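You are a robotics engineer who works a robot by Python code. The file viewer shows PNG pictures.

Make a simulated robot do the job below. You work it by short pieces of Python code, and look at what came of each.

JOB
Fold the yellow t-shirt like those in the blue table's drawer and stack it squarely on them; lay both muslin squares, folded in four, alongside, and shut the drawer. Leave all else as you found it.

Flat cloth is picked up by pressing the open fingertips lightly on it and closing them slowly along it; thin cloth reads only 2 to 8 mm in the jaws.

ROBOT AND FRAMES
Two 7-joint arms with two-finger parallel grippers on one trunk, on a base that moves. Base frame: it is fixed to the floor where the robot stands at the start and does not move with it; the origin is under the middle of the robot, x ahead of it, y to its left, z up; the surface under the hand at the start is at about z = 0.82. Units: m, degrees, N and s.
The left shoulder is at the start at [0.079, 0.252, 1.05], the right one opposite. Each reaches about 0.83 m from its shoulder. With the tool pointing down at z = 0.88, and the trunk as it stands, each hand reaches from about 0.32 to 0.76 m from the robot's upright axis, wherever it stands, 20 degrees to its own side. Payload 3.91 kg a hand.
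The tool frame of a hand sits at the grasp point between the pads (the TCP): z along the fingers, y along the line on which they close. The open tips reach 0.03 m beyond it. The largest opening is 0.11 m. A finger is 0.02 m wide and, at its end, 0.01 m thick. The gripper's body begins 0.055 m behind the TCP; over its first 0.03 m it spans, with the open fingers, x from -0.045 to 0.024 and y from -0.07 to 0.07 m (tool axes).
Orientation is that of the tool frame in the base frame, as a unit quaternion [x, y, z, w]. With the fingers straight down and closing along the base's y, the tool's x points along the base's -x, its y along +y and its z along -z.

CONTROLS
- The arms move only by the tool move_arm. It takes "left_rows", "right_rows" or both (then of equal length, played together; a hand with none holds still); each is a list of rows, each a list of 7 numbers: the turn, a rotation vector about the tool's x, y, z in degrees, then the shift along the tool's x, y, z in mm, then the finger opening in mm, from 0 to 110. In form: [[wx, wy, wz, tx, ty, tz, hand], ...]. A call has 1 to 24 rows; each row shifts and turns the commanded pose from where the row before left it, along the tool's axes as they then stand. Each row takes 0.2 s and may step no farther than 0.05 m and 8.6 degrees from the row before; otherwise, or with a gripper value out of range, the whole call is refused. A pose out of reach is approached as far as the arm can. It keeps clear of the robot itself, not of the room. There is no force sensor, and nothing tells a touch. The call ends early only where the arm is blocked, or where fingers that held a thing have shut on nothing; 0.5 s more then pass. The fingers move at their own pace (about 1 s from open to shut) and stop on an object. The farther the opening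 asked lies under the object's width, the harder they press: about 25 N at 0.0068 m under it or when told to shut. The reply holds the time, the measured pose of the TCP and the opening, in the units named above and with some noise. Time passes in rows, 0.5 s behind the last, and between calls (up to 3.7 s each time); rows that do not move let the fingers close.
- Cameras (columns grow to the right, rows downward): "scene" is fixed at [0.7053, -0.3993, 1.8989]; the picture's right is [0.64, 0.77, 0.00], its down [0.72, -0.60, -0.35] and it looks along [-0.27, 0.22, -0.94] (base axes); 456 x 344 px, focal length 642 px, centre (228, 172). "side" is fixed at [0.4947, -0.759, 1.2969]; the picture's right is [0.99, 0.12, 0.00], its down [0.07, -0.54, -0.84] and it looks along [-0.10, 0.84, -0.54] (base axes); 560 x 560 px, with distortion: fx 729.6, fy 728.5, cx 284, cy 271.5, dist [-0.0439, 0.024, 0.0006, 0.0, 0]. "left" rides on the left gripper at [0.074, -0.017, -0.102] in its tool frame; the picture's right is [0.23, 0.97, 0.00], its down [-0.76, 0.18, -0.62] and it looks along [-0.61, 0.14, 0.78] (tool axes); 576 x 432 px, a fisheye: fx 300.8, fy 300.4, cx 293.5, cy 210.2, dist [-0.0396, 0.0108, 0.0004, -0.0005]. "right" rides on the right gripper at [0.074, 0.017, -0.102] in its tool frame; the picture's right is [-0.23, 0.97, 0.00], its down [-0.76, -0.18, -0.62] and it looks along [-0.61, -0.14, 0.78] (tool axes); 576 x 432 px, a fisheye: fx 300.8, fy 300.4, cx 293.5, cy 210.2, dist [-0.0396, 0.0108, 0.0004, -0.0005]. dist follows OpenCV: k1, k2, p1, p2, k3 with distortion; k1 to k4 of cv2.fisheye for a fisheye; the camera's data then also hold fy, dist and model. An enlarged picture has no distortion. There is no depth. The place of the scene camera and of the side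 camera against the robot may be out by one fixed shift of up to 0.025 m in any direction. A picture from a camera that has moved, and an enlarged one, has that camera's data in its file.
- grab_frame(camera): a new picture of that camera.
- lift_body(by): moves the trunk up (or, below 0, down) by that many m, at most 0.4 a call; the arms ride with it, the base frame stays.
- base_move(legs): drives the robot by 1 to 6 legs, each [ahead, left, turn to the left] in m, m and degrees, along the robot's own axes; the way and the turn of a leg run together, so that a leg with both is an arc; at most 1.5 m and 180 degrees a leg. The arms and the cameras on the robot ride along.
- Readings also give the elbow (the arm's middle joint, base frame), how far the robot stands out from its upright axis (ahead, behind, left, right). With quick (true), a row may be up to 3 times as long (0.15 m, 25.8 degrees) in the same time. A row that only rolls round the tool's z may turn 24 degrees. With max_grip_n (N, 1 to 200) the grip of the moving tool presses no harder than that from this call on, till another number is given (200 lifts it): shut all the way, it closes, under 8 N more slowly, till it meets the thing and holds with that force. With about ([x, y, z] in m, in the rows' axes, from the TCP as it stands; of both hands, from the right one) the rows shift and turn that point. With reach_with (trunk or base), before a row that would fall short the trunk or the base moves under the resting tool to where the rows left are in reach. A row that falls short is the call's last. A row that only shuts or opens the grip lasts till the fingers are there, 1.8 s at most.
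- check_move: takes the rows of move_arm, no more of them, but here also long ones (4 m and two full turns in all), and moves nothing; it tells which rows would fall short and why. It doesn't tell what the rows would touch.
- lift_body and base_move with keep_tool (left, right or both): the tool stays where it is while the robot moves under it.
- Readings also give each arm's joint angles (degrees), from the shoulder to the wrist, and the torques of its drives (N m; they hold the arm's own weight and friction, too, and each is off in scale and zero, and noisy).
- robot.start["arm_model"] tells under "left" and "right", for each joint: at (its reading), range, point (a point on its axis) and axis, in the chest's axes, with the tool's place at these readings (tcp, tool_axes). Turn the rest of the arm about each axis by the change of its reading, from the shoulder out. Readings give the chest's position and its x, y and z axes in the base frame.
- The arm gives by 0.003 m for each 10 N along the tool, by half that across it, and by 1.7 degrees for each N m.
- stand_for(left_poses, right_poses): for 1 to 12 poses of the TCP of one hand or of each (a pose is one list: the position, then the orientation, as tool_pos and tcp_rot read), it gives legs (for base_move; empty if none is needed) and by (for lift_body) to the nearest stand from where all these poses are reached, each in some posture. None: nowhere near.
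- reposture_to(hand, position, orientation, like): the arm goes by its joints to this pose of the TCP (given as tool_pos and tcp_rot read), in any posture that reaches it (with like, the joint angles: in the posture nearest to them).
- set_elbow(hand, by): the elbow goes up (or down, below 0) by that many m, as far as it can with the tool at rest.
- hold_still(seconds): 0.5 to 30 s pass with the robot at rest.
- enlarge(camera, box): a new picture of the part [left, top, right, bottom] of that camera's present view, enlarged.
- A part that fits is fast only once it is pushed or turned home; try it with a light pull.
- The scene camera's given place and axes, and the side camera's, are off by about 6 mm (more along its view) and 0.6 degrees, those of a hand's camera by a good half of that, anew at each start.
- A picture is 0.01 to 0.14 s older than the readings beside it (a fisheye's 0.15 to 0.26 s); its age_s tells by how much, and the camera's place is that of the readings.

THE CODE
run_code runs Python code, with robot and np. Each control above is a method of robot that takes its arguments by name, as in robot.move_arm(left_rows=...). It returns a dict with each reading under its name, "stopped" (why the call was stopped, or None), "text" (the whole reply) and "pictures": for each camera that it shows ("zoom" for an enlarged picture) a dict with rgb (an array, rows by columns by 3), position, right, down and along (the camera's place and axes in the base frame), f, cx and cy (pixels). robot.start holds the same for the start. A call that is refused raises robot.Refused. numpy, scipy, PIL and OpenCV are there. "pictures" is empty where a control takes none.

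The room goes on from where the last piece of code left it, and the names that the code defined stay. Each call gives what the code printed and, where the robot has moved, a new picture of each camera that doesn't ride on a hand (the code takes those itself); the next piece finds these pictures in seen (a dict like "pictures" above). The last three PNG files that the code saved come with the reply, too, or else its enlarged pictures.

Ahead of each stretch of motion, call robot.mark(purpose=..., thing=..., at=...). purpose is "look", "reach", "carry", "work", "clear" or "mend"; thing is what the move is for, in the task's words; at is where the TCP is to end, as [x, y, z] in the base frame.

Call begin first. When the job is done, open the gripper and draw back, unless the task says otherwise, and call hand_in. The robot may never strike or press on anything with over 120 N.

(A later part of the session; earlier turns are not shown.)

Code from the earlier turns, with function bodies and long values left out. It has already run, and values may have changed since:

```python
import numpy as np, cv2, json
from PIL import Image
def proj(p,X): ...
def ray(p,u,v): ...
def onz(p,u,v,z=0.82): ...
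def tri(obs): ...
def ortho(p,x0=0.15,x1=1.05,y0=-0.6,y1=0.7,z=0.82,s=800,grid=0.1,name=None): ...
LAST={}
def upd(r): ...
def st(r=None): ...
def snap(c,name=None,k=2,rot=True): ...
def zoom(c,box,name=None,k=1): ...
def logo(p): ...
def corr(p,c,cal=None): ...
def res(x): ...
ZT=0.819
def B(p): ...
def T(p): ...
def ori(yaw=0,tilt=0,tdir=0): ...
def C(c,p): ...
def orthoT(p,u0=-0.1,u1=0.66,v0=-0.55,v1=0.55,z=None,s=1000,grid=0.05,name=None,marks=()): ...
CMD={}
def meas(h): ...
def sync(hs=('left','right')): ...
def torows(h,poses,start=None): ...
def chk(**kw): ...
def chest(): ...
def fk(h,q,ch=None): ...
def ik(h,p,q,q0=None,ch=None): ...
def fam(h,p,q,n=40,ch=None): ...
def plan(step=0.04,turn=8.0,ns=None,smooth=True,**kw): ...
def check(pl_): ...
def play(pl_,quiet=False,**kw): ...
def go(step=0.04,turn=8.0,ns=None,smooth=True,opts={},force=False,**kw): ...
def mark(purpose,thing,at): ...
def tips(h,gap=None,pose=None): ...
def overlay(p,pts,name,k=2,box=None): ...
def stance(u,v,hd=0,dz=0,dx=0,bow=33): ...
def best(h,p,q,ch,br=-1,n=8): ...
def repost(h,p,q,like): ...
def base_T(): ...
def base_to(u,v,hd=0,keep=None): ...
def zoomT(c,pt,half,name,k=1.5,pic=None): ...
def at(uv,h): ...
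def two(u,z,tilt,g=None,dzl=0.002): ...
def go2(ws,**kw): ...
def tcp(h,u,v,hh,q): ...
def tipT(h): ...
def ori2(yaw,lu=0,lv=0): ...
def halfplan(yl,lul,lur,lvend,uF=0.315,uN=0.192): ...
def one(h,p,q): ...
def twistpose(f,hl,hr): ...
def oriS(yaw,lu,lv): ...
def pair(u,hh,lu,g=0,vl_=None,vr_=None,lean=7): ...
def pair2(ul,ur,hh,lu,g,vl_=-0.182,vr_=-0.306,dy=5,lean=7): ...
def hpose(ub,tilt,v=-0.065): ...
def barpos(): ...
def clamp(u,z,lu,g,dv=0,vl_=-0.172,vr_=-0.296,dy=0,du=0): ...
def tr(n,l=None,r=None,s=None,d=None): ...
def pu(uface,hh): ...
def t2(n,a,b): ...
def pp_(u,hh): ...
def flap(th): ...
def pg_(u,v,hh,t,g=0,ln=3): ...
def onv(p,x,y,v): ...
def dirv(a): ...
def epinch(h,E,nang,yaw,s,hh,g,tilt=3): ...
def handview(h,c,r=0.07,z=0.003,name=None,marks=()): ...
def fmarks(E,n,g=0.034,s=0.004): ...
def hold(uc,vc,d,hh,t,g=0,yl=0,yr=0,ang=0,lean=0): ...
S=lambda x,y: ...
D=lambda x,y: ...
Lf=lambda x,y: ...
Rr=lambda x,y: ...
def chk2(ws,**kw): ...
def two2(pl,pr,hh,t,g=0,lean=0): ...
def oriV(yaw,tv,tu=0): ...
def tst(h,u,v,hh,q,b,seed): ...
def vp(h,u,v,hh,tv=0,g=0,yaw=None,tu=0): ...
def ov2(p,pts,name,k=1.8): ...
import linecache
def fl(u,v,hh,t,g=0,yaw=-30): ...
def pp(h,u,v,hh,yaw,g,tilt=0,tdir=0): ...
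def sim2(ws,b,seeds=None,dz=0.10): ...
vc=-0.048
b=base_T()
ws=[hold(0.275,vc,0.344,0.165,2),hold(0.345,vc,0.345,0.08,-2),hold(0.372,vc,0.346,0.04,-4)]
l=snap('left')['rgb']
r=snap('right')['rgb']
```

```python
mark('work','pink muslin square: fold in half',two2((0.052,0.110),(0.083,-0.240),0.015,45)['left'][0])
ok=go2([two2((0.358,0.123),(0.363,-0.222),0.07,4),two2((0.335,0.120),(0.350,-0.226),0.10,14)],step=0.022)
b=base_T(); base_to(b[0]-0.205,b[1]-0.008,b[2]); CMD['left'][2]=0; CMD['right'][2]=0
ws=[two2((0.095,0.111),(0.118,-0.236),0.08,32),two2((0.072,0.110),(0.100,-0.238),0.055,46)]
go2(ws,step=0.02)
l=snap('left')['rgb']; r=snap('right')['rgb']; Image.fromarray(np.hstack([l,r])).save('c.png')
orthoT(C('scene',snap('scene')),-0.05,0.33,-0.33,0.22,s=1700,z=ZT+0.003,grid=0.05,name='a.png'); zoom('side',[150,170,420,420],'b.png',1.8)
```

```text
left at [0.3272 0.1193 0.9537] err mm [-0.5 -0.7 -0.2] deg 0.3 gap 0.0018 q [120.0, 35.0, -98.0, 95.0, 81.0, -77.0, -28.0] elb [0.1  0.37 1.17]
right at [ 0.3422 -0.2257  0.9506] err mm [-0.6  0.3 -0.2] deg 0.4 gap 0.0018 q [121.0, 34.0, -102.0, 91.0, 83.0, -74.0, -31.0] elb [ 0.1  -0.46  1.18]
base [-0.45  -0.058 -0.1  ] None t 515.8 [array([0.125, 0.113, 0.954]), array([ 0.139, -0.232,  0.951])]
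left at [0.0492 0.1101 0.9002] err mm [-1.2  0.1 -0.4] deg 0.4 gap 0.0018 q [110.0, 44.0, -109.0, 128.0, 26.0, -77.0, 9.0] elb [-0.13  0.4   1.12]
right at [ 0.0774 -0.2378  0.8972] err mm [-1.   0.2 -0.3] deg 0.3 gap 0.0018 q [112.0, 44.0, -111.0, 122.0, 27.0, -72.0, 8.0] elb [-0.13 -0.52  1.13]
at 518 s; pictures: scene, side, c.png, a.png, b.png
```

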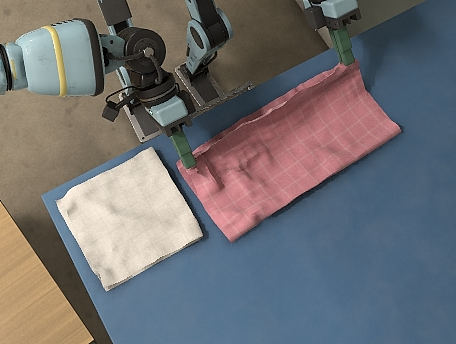

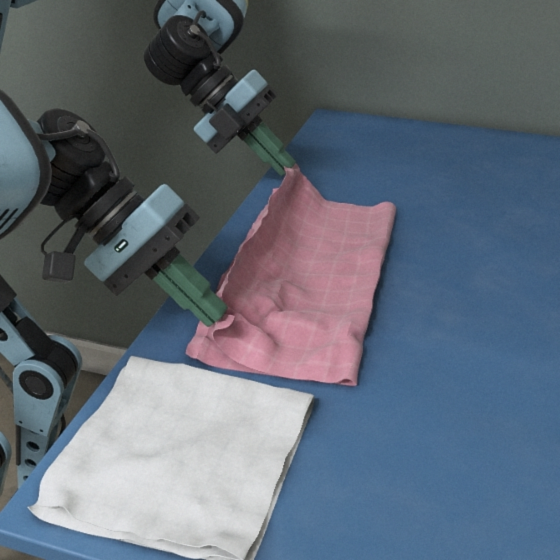

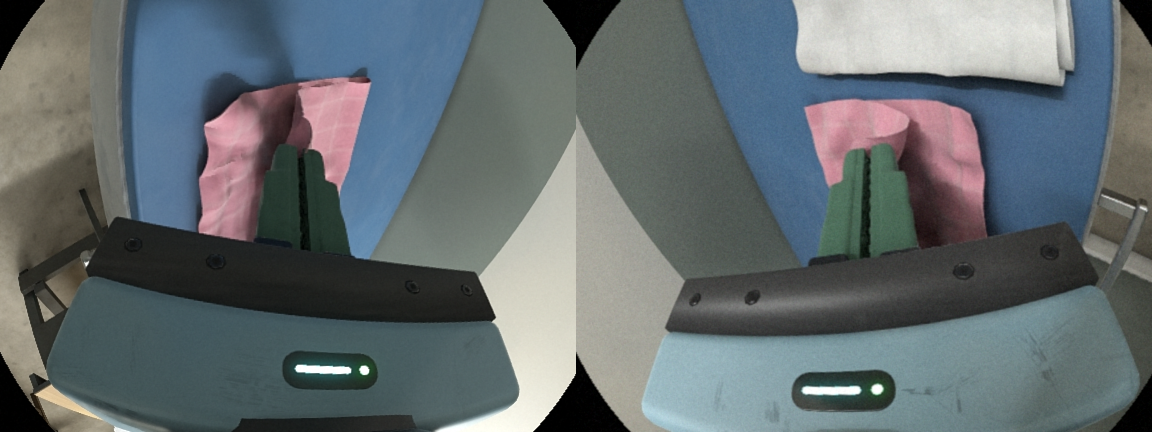

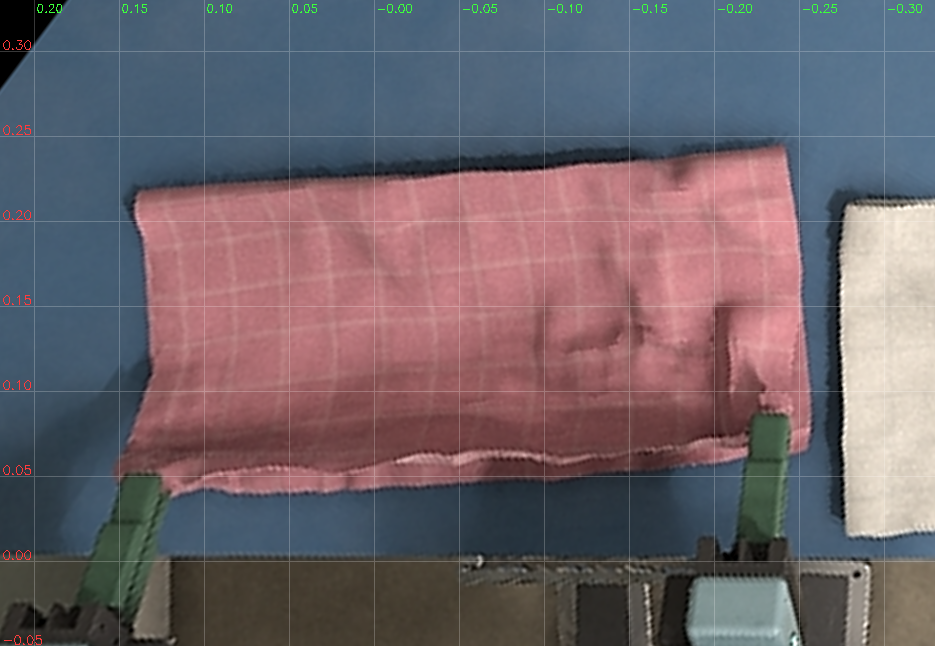

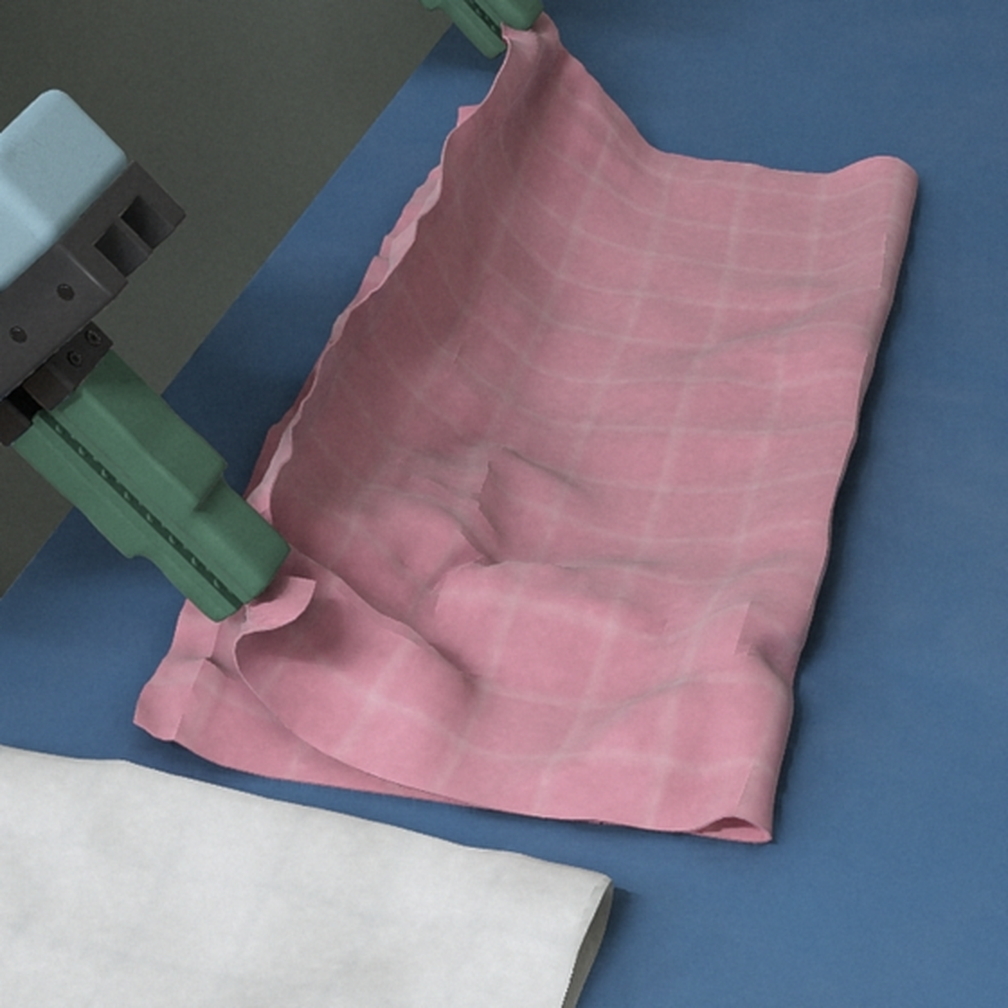

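```python
go2([two2((0.056,0.110),(0.082,-0.239),0.033,48),two2((0.047,0.110),(0.070,-0.240),0.016,46)],step=0.012)
zoom('side',[150,170,420,420],'a.png',1.4)
mark('clear','pink muslin square',two2((0.02,0.11),(0.04,-0.24),0.07,22)['left'][0])
go2([two2((0.046,0.110),(0.069,-0.240),0.020,42,17),two2((0.022,0.110),(0.044,-0.240),0.021,34,17),two2((0.018,0.11),(0.04,-0.24),0.065,22,22)],step=[0.01,0.011,0.02],ns=[2,3,2])
orthoT(C('scene',snap('scene')),-0.05,0.33,-0.33,0.22,s=1700,z=ZT+0.003,grid=0.05,name='c.png'); zoom('side',[150,170,420,420],'b.png',1.8)
```

```text
left at [0.0241 0.11   0.8618] err mm [-1.3  0.   0.2] deg 0.2 gap 0.0018 q [105.0, 43.0, -112.0, 129.0, 18.0, -79.0, 13.0] elb [-0.14  0.4   1.09]
right at [ 0.0475 -0.2398  0.8579] err mm [-0.9  0.2 -0.6] deg 0.3 gap 0.0018 q [107.0, 44.0, -113.0, 125.0, 19.0, -74.0, 12.0] elb [-0.14 -0.52  1.1 ]
left at [0.0057 0.1096 0.9175] err mm [-1.1 -0.4 -0.1] deg 0.2 gap 0.022 q [117.0, 44.0, -103.0, 127.0, 61.0, -78.0, -2.0] elb [-0.13  0.4   1.15]
right at [ 0.0276 -0.2399  0.9142] err mm [-1.1  0.1 -0.3] deg 0.1 gap 0.0205 q [120.0, 45.0, -108.0, 123.0, 63.0, -73.0, -6.0] elb [-0.14 -0.52  1.17]
at 522 s; pictures: scene, side, a.png, c.png, b.png
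```

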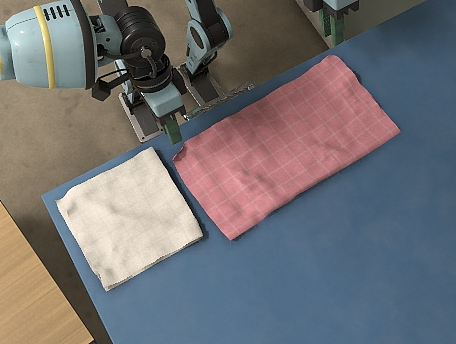

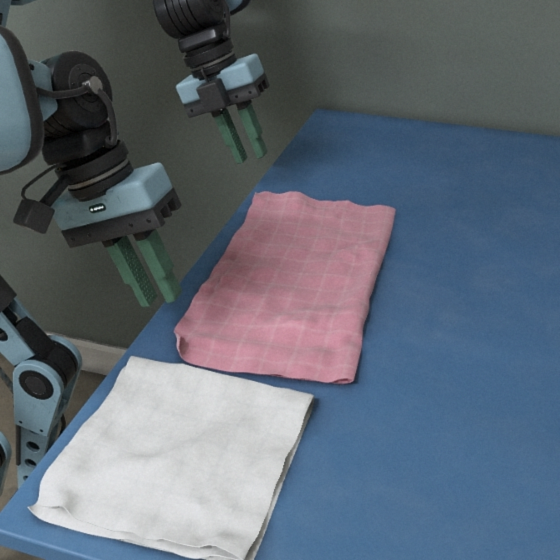

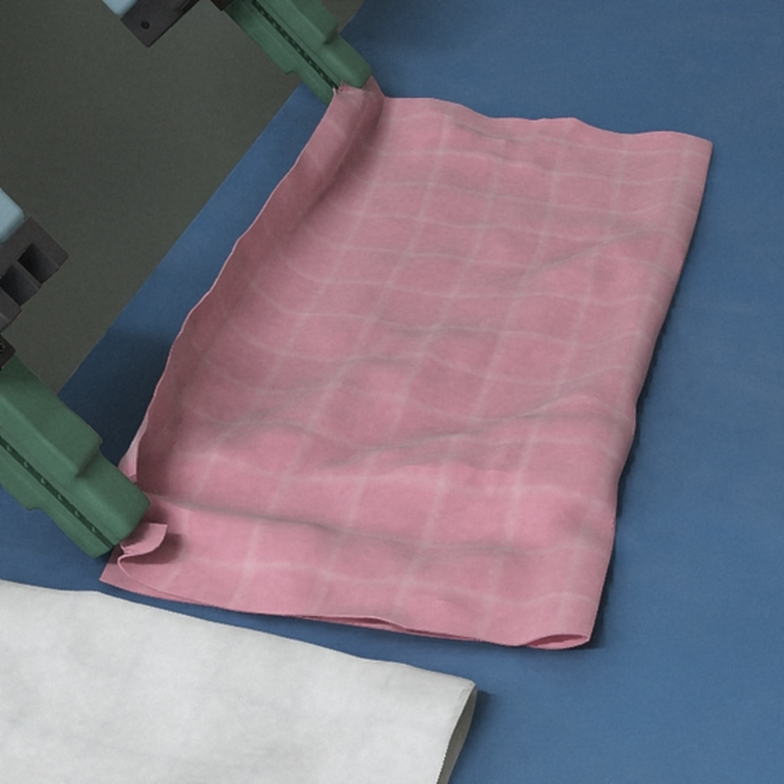

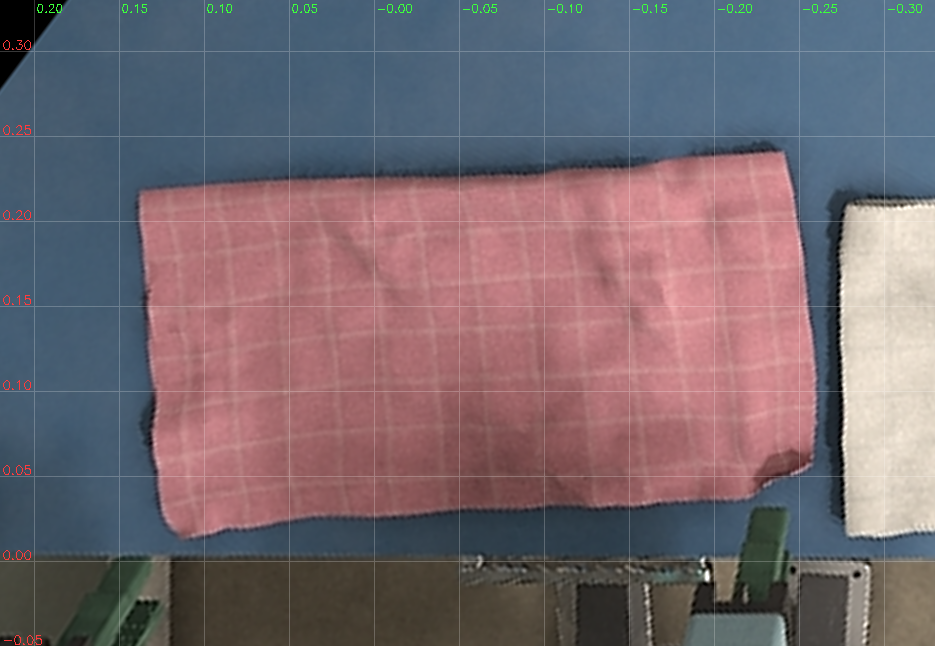

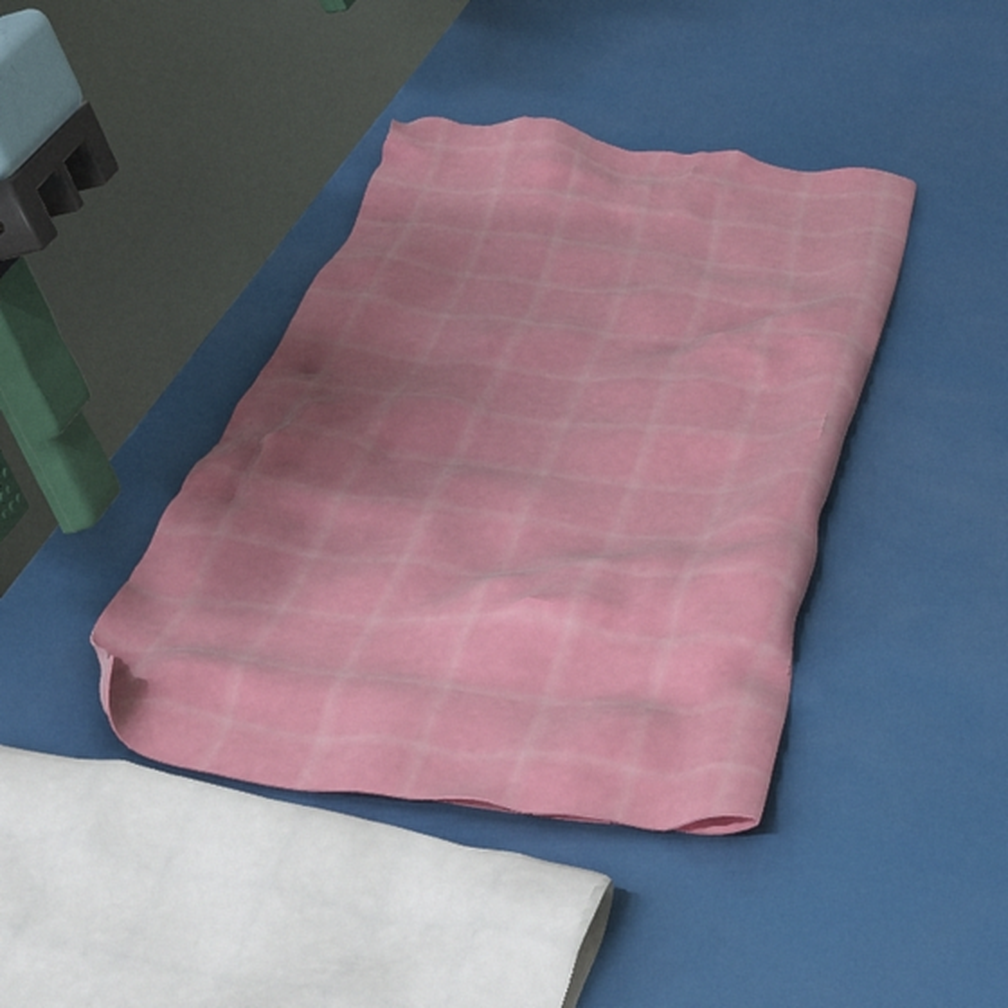

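```python
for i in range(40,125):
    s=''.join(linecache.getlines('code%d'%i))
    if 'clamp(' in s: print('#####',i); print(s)
def pr2(uc,vc,d,ang,dh,g=100):
    a=hold(uc,vc,d,-0.001+dh,0,g,ang=ang); b=hold(uc,vc,d,0.0008+dh,0,g,ang=ang); return dict(left=a['left'],right=b['right'])
sim2([pr2(0.13,-0.056,0.24,3.4,0),pr2(0.17,-0.04,0.24,30,0),pr2(0.19,-0.03,0.24,60,0),pr2(0.18,-0.025,0.24,90,0),pr2(0.152,-0.025,0.24,90,0)],(-0.335,-0.05,0))
```

```text
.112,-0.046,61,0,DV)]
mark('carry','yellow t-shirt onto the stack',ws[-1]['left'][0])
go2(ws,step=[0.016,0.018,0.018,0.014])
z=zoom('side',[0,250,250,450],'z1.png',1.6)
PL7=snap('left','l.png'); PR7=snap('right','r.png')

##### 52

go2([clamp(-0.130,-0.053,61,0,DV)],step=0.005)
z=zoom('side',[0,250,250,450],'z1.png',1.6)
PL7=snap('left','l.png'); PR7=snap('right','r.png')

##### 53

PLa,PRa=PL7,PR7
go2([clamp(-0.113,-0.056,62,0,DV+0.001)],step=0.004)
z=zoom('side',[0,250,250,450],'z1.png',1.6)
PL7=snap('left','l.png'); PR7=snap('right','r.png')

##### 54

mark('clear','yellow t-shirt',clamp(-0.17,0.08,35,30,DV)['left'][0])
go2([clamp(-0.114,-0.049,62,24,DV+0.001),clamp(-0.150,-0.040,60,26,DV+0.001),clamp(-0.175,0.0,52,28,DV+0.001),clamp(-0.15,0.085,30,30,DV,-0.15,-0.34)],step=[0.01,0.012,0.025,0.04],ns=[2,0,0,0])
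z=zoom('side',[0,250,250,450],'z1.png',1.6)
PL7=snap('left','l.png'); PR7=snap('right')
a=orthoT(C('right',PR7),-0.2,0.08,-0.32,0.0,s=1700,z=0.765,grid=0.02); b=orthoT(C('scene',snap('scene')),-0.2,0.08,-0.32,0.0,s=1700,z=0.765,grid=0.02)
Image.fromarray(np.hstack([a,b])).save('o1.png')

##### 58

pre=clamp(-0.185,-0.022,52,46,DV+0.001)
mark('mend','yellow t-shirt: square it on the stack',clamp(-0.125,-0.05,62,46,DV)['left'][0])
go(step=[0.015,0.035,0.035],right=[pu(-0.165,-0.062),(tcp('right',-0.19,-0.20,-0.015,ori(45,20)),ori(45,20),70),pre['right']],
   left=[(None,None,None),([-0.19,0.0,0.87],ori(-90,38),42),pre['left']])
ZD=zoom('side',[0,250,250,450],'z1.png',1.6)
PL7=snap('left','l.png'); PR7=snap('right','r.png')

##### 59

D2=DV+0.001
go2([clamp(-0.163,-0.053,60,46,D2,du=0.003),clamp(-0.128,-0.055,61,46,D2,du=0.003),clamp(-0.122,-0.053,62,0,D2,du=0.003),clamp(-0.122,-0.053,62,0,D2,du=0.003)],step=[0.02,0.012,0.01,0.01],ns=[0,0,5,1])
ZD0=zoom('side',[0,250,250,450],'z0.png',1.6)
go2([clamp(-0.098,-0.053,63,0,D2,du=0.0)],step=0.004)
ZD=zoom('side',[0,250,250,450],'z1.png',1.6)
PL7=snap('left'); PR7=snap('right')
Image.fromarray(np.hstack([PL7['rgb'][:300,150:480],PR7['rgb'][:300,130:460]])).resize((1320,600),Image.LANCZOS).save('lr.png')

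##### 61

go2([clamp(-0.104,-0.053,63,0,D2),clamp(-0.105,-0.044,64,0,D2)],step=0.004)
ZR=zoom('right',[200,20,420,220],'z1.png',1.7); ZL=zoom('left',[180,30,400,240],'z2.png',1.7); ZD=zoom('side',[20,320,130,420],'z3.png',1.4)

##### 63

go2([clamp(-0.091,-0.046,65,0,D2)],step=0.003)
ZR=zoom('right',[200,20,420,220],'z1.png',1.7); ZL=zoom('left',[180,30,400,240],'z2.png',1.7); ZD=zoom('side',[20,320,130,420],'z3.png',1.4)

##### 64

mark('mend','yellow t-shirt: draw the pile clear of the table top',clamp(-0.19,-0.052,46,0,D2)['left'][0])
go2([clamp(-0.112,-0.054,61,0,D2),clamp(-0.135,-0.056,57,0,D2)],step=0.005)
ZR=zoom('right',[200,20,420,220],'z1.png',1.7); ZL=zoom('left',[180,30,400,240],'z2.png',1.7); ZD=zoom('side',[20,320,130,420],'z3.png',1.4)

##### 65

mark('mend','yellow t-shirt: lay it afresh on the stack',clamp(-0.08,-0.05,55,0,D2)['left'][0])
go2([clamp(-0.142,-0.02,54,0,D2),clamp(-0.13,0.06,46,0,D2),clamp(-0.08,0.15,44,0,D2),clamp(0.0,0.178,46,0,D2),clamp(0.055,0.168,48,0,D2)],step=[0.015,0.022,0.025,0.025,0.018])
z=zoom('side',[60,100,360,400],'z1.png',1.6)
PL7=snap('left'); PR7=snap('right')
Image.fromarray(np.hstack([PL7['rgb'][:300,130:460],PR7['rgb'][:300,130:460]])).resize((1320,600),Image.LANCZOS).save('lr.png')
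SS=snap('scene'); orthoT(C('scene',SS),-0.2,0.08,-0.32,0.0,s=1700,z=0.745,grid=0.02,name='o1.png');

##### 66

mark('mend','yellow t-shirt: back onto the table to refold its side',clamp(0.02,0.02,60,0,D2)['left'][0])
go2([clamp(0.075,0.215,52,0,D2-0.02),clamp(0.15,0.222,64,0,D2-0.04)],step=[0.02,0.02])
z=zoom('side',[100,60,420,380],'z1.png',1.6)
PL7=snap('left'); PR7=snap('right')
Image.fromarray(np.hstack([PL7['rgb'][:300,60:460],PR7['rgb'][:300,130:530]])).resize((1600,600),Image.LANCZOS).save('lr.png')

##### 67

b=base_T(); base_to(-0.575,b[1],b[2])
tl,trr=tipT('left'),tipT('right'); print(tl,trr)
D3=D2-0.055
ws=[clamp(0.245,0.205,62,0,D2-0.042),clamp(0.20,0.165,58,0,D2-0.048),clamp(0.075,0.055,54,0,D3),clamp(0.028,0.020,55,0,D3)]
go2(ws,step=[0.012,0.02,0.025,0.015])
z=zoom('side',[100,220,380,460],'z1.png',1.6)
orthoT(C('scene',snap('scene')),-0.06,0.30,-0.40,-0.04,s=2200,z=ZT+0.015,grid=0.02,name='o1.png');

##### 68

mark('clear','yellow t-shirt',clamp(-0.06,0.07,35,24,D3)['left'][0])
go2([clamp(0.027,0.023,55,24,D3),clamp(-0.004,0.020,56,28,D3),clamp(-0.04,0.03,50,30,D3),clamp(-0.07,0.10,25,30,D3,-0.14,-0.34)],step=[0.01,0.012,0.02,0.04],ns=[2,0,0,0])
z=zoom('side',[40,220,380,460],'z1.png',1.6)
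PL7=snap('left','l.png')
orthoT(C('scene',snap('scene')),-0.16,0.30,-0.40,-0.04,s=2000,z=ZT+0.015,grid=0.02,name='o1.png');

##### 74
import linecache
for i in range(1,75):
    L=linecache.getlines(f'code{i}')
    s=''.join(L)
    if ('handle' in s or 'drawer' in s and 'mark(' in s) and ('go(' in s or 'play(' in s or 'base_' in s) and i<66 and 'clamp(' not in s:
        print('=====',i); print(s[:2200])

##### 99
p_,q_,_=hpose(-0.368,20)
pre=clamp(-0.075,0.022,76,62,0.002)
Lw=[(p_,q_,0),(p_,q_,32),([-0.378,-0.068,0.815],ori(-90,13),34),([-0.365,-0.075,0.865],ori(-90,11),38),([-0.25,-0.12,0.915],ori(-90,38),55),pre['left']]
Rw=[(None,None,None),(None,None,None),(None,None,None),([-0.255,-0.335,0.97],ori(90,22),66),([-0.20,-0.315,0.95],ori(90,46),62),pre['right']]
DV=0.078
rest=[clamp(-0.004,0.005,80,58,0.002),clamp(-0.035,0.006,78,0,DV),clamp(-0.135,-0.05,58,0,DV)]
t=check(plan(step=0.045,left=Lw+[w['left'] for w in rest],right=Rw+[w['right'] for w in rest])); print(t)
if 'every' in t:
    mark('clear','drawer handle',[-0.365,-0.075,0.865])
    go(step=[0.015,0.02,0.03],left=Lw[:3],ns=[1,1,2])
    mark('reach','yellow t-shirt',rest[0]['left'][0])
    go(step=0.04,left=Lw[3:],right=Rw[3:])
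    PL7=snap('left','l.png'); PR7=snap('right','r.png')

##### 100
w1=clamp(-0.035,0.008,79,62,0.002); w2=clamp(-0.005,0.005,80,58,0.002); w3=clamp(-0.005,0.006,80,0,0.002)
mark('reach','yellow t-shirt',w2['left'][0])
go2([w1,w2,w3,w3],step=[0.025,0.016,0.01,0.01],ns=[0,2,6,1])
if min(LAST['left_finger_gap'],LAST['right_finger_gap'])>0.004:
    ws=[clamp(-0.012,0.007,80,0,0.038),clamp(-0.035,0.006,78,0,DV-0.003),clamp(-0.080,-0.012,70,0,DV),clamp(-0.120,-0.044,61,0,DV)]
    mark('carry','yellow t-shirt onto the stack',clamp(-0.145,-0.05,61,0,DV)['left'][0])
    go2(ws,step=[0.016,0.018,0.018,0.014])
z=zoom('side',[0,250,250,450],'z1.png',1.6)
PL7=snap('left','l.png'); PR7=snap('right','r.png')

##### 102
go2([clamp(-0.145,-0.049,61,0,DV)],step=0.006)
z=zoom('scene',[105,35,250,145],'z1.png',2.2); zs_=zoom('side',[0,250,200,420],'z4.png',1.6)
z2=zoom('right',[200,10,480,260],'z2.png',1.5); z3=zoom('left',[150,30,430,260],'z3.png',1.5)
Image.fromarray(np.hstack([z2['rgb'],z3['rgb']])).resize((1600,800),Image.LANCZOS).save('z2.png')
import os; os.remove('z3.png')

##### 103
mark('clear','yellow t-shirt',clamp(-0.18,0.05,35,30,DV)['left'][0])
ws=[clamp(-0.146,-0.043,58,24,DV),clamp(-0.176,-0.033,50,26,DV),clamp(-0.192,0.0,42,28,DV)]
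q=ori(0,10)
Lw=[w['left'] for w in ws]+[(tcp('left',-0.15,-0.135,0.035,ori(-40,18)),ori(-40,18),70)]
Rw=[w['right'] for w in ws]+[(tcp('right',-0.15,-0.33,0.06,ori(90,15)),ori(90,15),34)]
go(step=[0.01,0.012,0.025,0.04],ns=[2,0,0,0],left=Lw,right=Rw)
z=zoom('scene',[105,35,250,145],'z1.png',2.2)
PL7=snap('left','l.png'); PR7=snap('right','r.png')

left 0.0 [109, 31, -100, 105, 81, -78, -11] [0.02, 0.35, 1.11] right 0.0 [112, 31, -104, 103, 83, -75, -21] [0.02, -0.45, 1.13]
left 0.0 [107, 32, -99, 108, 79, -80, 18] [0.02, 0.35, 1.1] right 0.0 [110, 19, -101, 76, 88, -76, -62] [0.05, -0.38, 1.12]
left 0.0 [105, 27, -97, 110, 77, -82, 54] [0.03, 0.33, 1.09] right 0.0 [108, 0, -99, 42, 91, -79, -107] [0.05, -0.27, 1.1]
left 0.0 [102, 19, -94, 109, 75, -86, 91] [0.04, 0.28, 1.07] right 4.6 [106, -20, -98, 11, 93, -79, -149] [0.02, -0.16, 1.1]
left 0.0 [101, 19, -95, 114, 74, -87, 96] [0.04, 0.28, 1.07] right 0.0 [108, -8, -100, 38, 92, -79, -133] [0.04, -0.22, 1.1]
at 522 s; pictures: none, as the robot has not moved
```

```python
w0=pr2(0.13,-0.056,0.22,3.4,0); wup=pr2(0.13,-0.056,0.22,3.4,0.028)
mark('reach','pink muslin square',w0['left'][0])
base_to(-0.308,-0.055,0)
go(step=[0.035,0.014],left=[wup['left'],w0['left']],right=[pp('right',0.10,-0.218,0.04,115,20,4),pp('right',0.082,-0.221,0.016,125,20)])
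mark('work','pink muslin square: pat the corner flat',pp('right',0.054,-0.243,0.001,125,20)[0])
go(step=0.012,right=[pp('right',0.056,-0.241,0.012,125,20),pp('right',0.054,-0.242,0.0008,125,20)])
go(step=[0.015,0.03,0.014],right=[pp('right',0.058,-0.238,0.022,122,26),wup['right'],w0['right']],ns=[0,4,0])
zoom('side',[150,250,330,400],'b.png',1.5); orthoT(C('scene',snap('scene')),-0.05,0.33,-0.33,0.22,s=1700,z=ZT+0.003,grid=0.05,name='c.png');
```

```text
base [-0.314 -0.054  0.2  ] None t 523.5 [array([0.148, 0.115, 0.917]), array([ 0.172, -0.234,  0.914])]
left at [0.1228 0.0533 0.8549] err mm [-0.7 -0.5  1.1] deg 0.2 gap 0.1001 q [108.0, 31.0, -101.0, 111.0, 79.0, -78.0, -6.0] elb [0.05 0.35 1.11]
right at [ 0.0818 -0.2209  0.8684] err mm [-0.2  0.1  0.7] deg 0.2 gap 0.0205 q [118.0, 42.0, -111.0, 124.0, 80.0, -73.0, -42.0] elb [ 0.02 -0.51  1.15]
right at [ 0.0532 -0.2425  0.854 ] err mm [-0.8 -0.5  1.5] deg 0.3 gap 0.0205 q [116.0, 47.0, -113.0, 130.0, 75.0, -72.0, -40.0] elb [-0.   -0.53  1.15]
right at [ 0.1362 -0.1657  0.8538] err mm [-0.3  0.1  1.3] deg 0.2 gap 0.1001 q [115.0, 30.0, -108.0, 108.0, 83.0, -73.0, -14.0] elb [ 0.06 -0.45  1.14]
at 529 s; pictures: scene, side, b.png, c.png
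```

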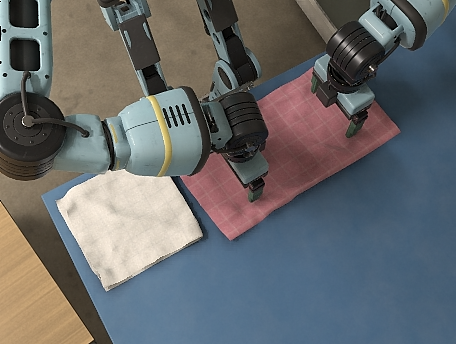

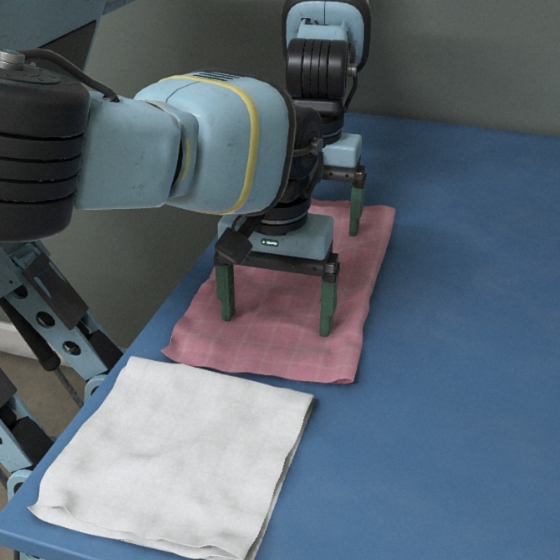

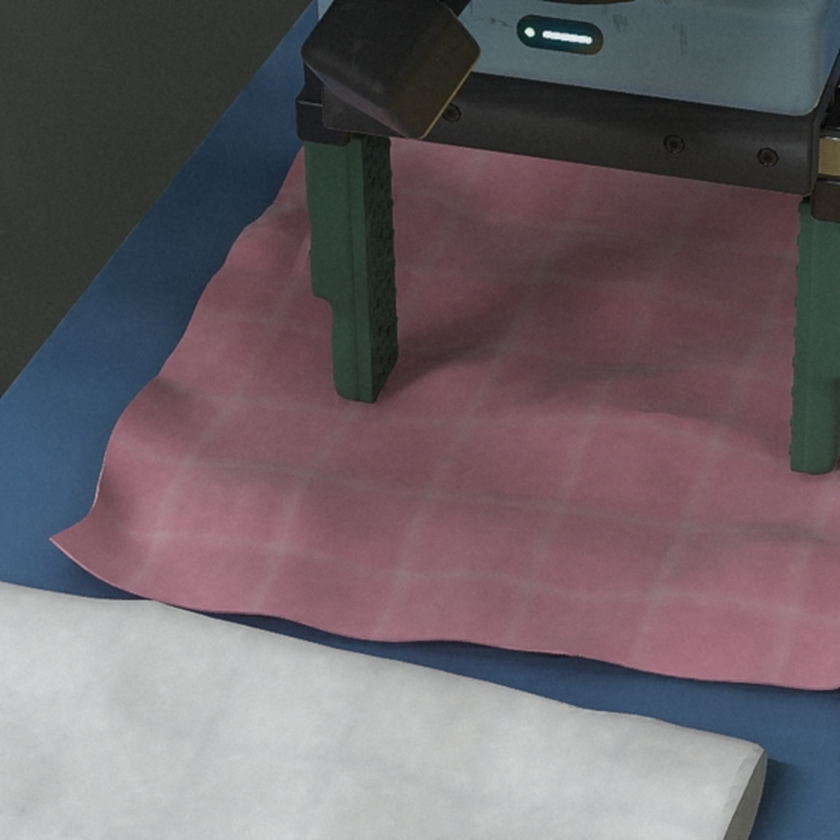

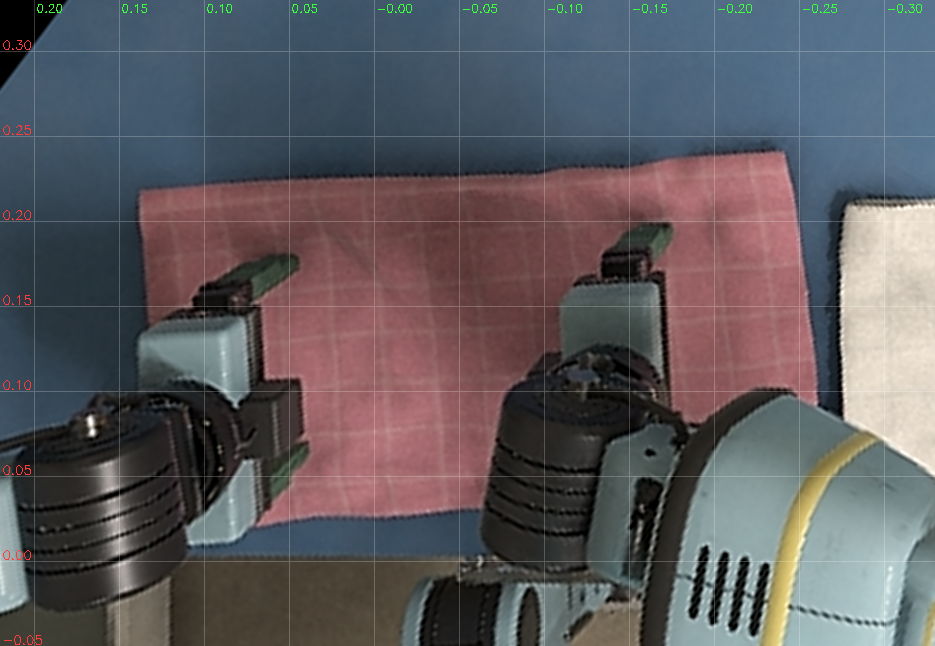

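```python
path=[(0.133,-0.052,4),(0.155,-0.04,15),(0.175,-0.034,30),(0.185,-0.03,45),(0.186,-0.03,60),(0.18,-0.03,75),(0.168,-0.03,87),(0.158,-0.03,90)]
ws=[pr2(u,v,0.22,a,-0.0012) for u,v,a in path]
mark('work','pink muslin square: turn it for the second fold',ws[-1]['left'][0])
go2(ws,step=0.022,turn=7.6)
zoom('side',[150,170,520,420],'b.png',1.7); orthoT(C('scene',snap('scene')),-0.08,0.40,-0.30,0.2,s=1700,z=ZT+0.003,grid=0.05,name='c.png')
l=snap('left')['rgb']; r=snap('right')['rgb']; Image.fromarray(np.hstack([l,r])).save('a.png')
```

```text
left at [ 0.0473 -0.0302  0.8539] err mm [-0.7 -0.2  1.3] deg 0.5 gap 0.1001 q [102.0, 19.0, -97.0, 116.0, 73.0, -86.0, 99.0] elb [0.06 0.28 1.07]
right at [ 0.2681 -0.0307  0.8538] err mm [ 0.1 -0.7  2.5] deg 0.5 gap 0.1001 q [109.0, -2.0, -102.0, 55.0, 91.0, -77.0, -122.0] elb [ 0.08 -0.27  1.11]
at 533 s; pictures: scene, side, b.png, c.png, a.png
```

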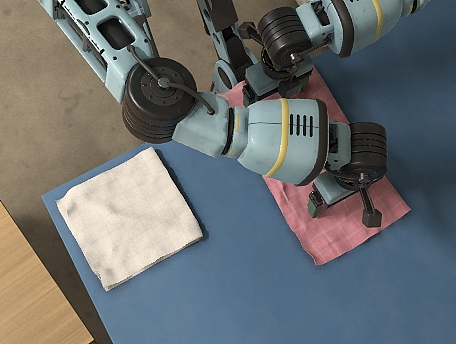

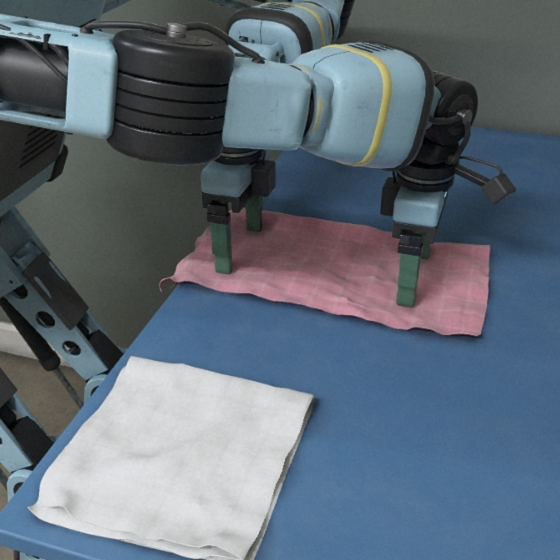

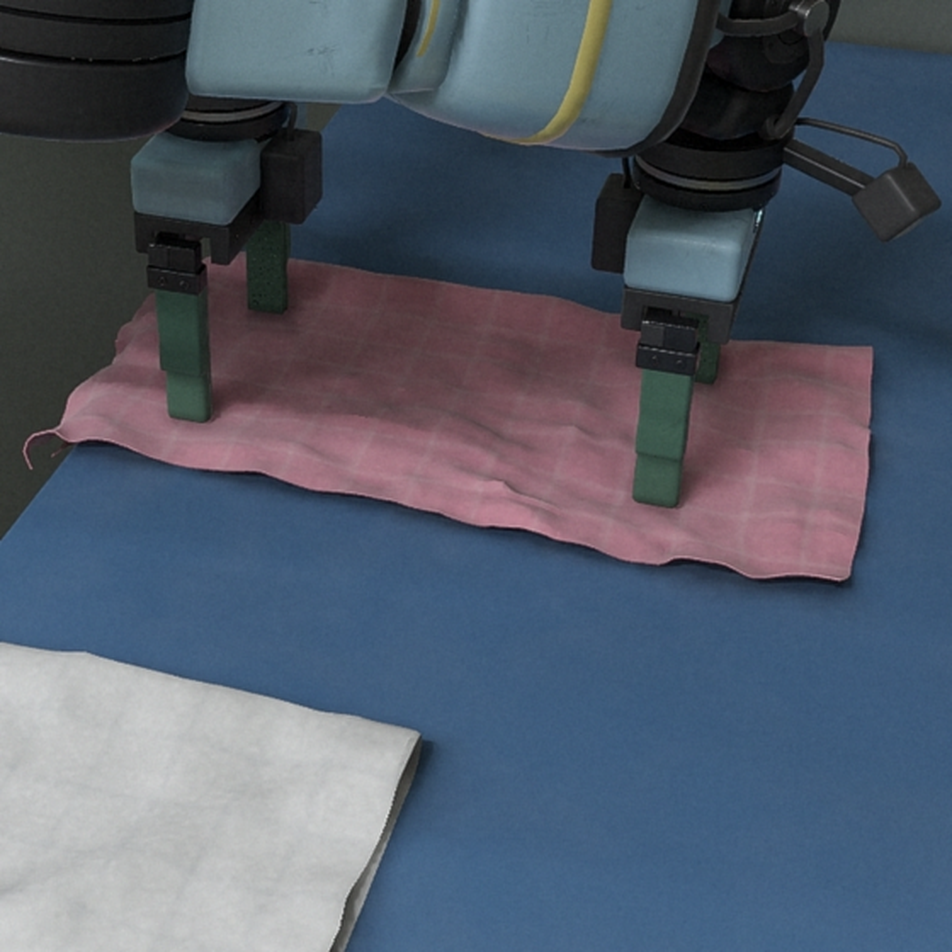

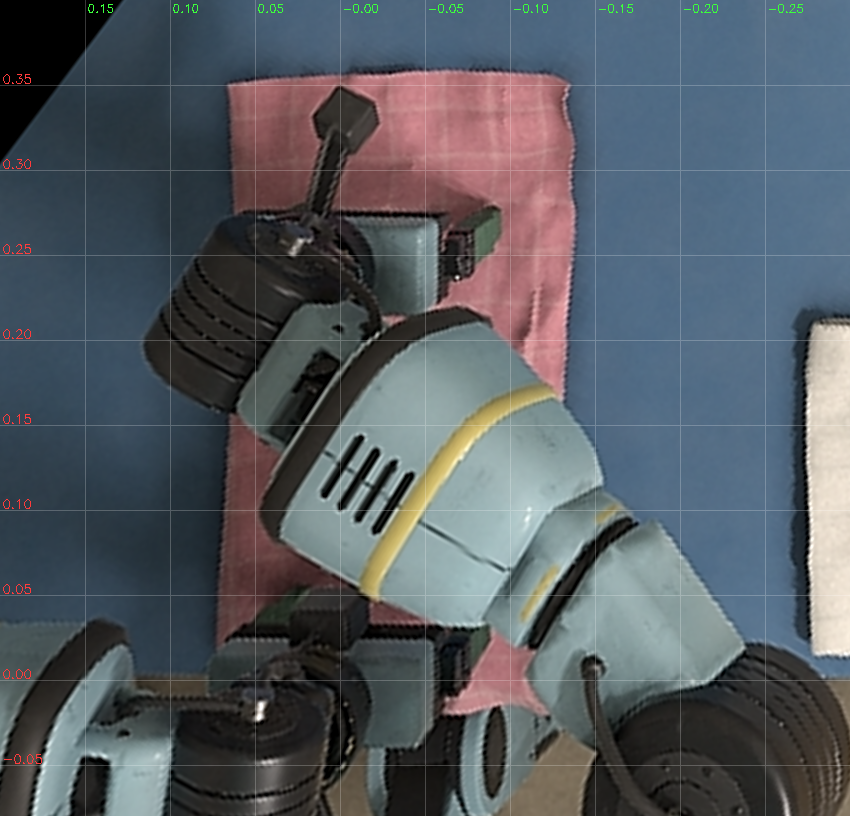

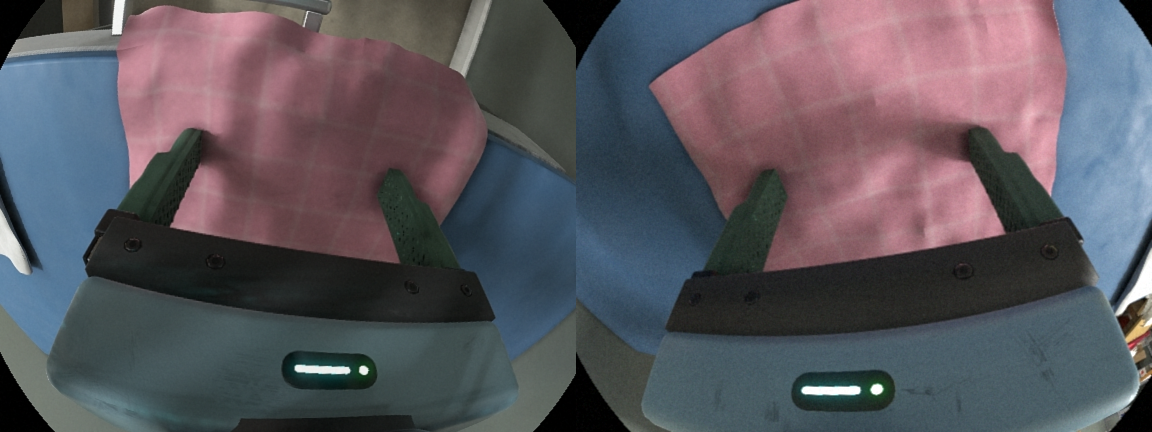

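```python
ZD=zoom('side',[145,205,245,305],'a.png',1.6); ZL=zoom('left',[100,0,500,180],'b.png',1.7)
orthoT(C('left',snap('left')),-0.06,0.08,-0.16,0.10,s=3600,z=ZT+0.002,grid=0.02,name='c.png');
```

```text
at 533 s; pictures: a.png, b.png, c.png
```

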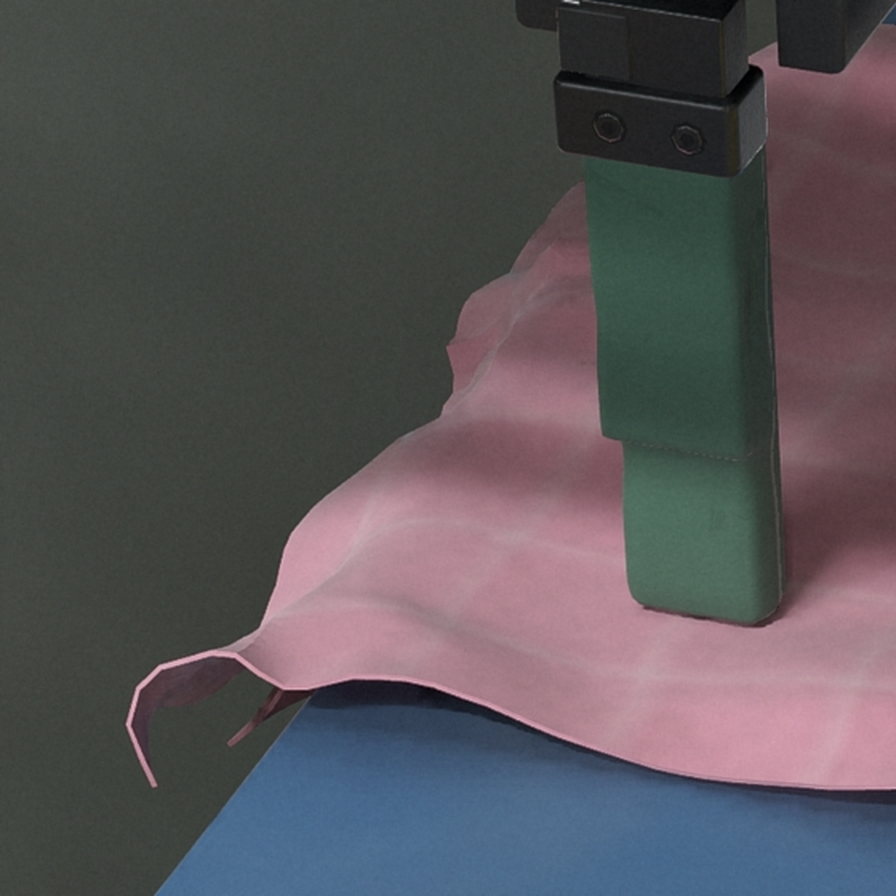

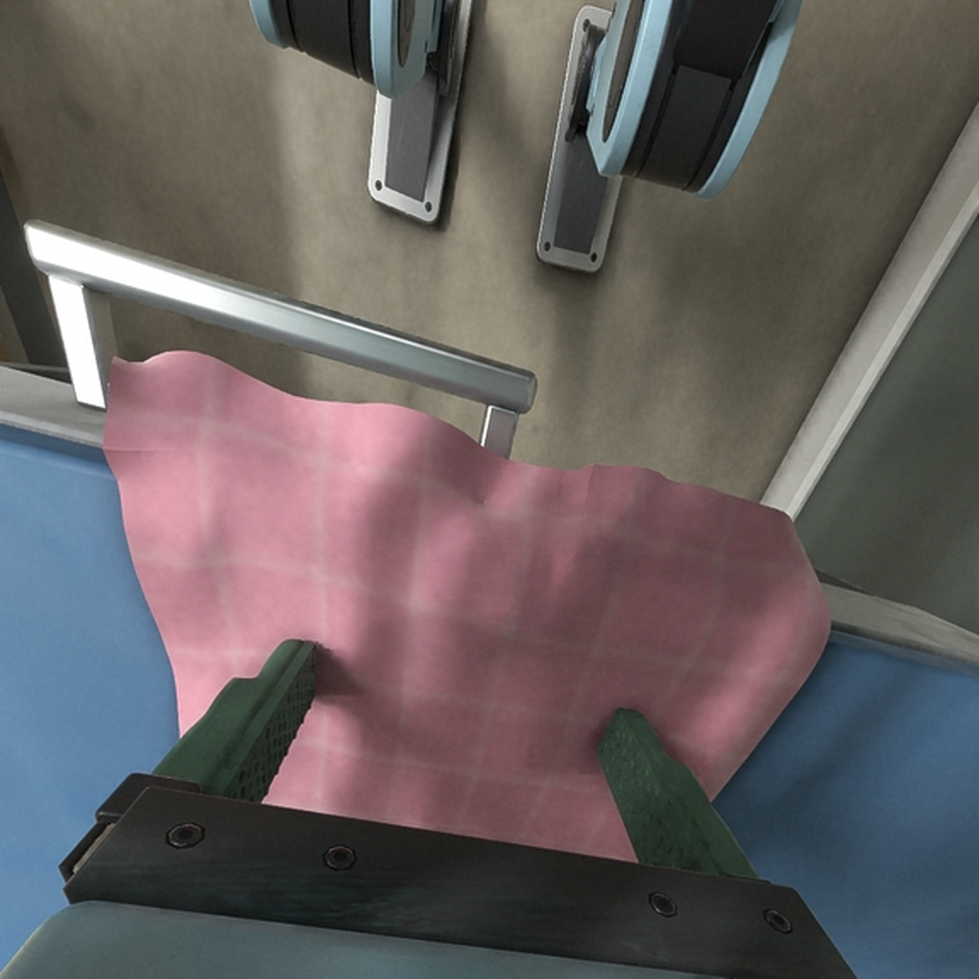

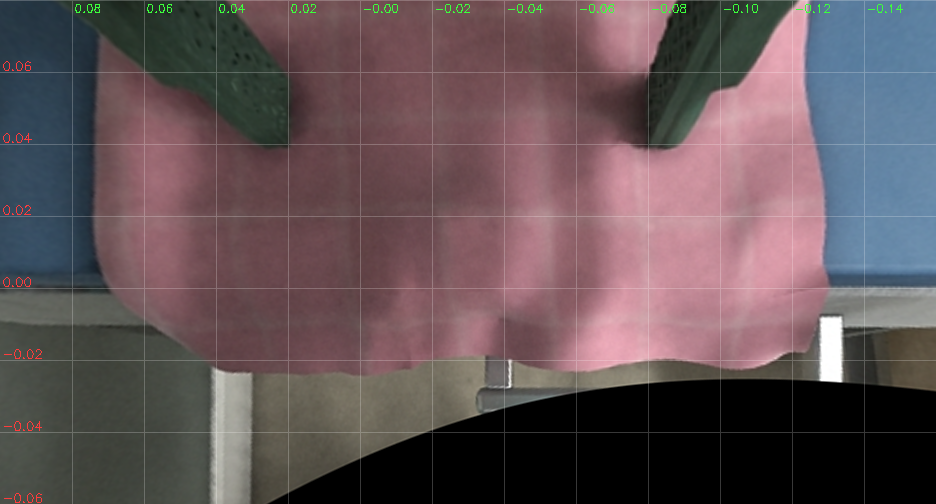

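```python
def cl(u,hh,t,g,vl=0.052,vr=-0.093,du=0,lean=6): 
    a=oriS(-90,t,-lean); b=oriS(90,t,lean)
    return dict(left=(tcp('left',u+du,vl,hh,a),a,g),right=(tcp('right',u-du,vr,hh,b),b,g))
seed={'left':[105,43,-112,129,18,-79,13],'right':[107,44,-113,125,19,-74,12]}
for bu in(-0.53,-0.57,-0.61):
    print(bu); sim2([cl(-0.06,0.01,66,66),cl(-0.012,-0.003,72,66),cl(0.03,0.09,35,0)],(bu,-0.04,0),seed)
for bu in(-0.30,-0.26):
    print(bu); sim2([cl(0.27,0.09,30,0),cl(0.31,0.05,0,0),cl(0.335,0.015,-20,0),cl(0.36,0.02,-15,0)],(bu,-0.04,0),{'left':[120,35,-98,95,81,-77,-28],'right':[121,34,-102,91,83,-74,-31]})
```

```text
-0.53
left 0.0 [95, 30, -118, 127, -13, -93, 23] [-0.2, 0.36, 1.03] right 0.0 [94, 23, -117, 123, -10, -95, 23] [-0.18, -0.4, 1.02]
left 0.0 [94, 29, -119, 116, -19, -87, 26] [-0.19, 0.35, 1.03] right 0.0 [94, 22, -119, 112, -16, -89, 26] [-0.18, -0.39, 1.02]
left 0.0 [110, 33, -94, 113, 49, -74, -6] [-0.18, 0.37, 1.12] right 0.0 [108, 27, -92, 109, 47, -77, -5] [-0.17, -0.42, 1.11]
-0.57
left 0.0 [97, 31, -116, 121, -10, -86, 22] [-0.23, 0.36, 1.04] right 0.0 [96, 23, -115, 117, -8, -88, 23] [-0.22, -0.4, 1.04]
left 0.0 [96, 28, -117, 110, -17, -80, 26] [-0.23, 0.35, 1.04] right 0.0 [96, 21, -117, 106, -14, -82, 26] [-0.22, -0.39, 1.03]
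left 0.0 [110, 31, -94, 104, 51, -70, -12] [-0.21, 0.36, 1.12] right 0.0 [109, 25, -92, 100, 50, -73, -10] [-0.2, -0.41, 1.11]
-0.61
left 0.0 [98, 30, -114, 115, -8, -79, 22] [-0.27, 0.36, 1.05] right 0.0 [98, 23, -114, 111, -5, -82, 22] [-0.25, -0.4, 1.05]
left 0.0 [97, 27, -115, 103, -15, -73, 26] [-0.26, 0.34, 1.04] right 0.0 [97, 21, -115, 99, -12, -76, 26] [-0.25, -0.38, 1.04]
left 0.0 [110, 28, -92, 94, 53, -67, -18] [-0.25, 0.34, 1.12] right 0.0 [109, 22, -91, 91, 52, -69, -16] [-0.24, -0.39, 1.11]
-0.3
left 0.0 [115, 32, -98, 107, 58, -70, -9] [0.06, 0.36, 1.15] right 0.0 [117, 25, -100, 104, 59, -70, -5] [0.07, -0.41, 1.15]
left 0.0 [108, 17, -87, 65, 87, -83, -43] [0.08, 0.28, 1.11] right 0.0 [108, 11, -88, 61, 87, -82, -41] [0.09, -0.33, 1.11]
left 21.7 [106, -7, -87, 11, 95, -94, -71] [0.08, 0.14, 1.1] right 28.0 [106, -10, -90, 11, 99, -91, -68] [0.08, -0.21, 1.1]
left 25.0 [107, -6, -84, 11, 91, -89, -72] [0.08, 0.14, 1.11] right 31.2 [107, -10, -89, 11, 96, -86, -69] [0.08, -0.21, 1.1]
-0.26
left 0.0 [114, 34, -97, 116, 56, -74, -3] [0.09, 0.37, 1.14] right 0.0 [116, 27, -100, 112, 56, -74, 1] [0.11, -0.42, 1.15]
left 0.0 [107, 23, -87, 79, 86, -83, -34] [0.11, 0.31, 1.11] right 0.0 [108, 17, -88, 75, 86, -82, -32] [0.12, -0.36, 1.11]
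left 0.0 [104, 0, -84, 27, 94, -98, -62] [0.12, 0.18, 1.09] right 2.5 [105, -11, -84, 11, 93, -97, -67] [0.11, -0.2, 1.1]
left 0.0 [106, -3, -85, 19, 93, -94, -67] [0.12, 0.16, 1.1] right 5.6 [106, -11, -85, 11, 93, -92, -68] [0.12, -0.2, 1.1]
at 533 s; pictures: none, as the robot has not moved
```

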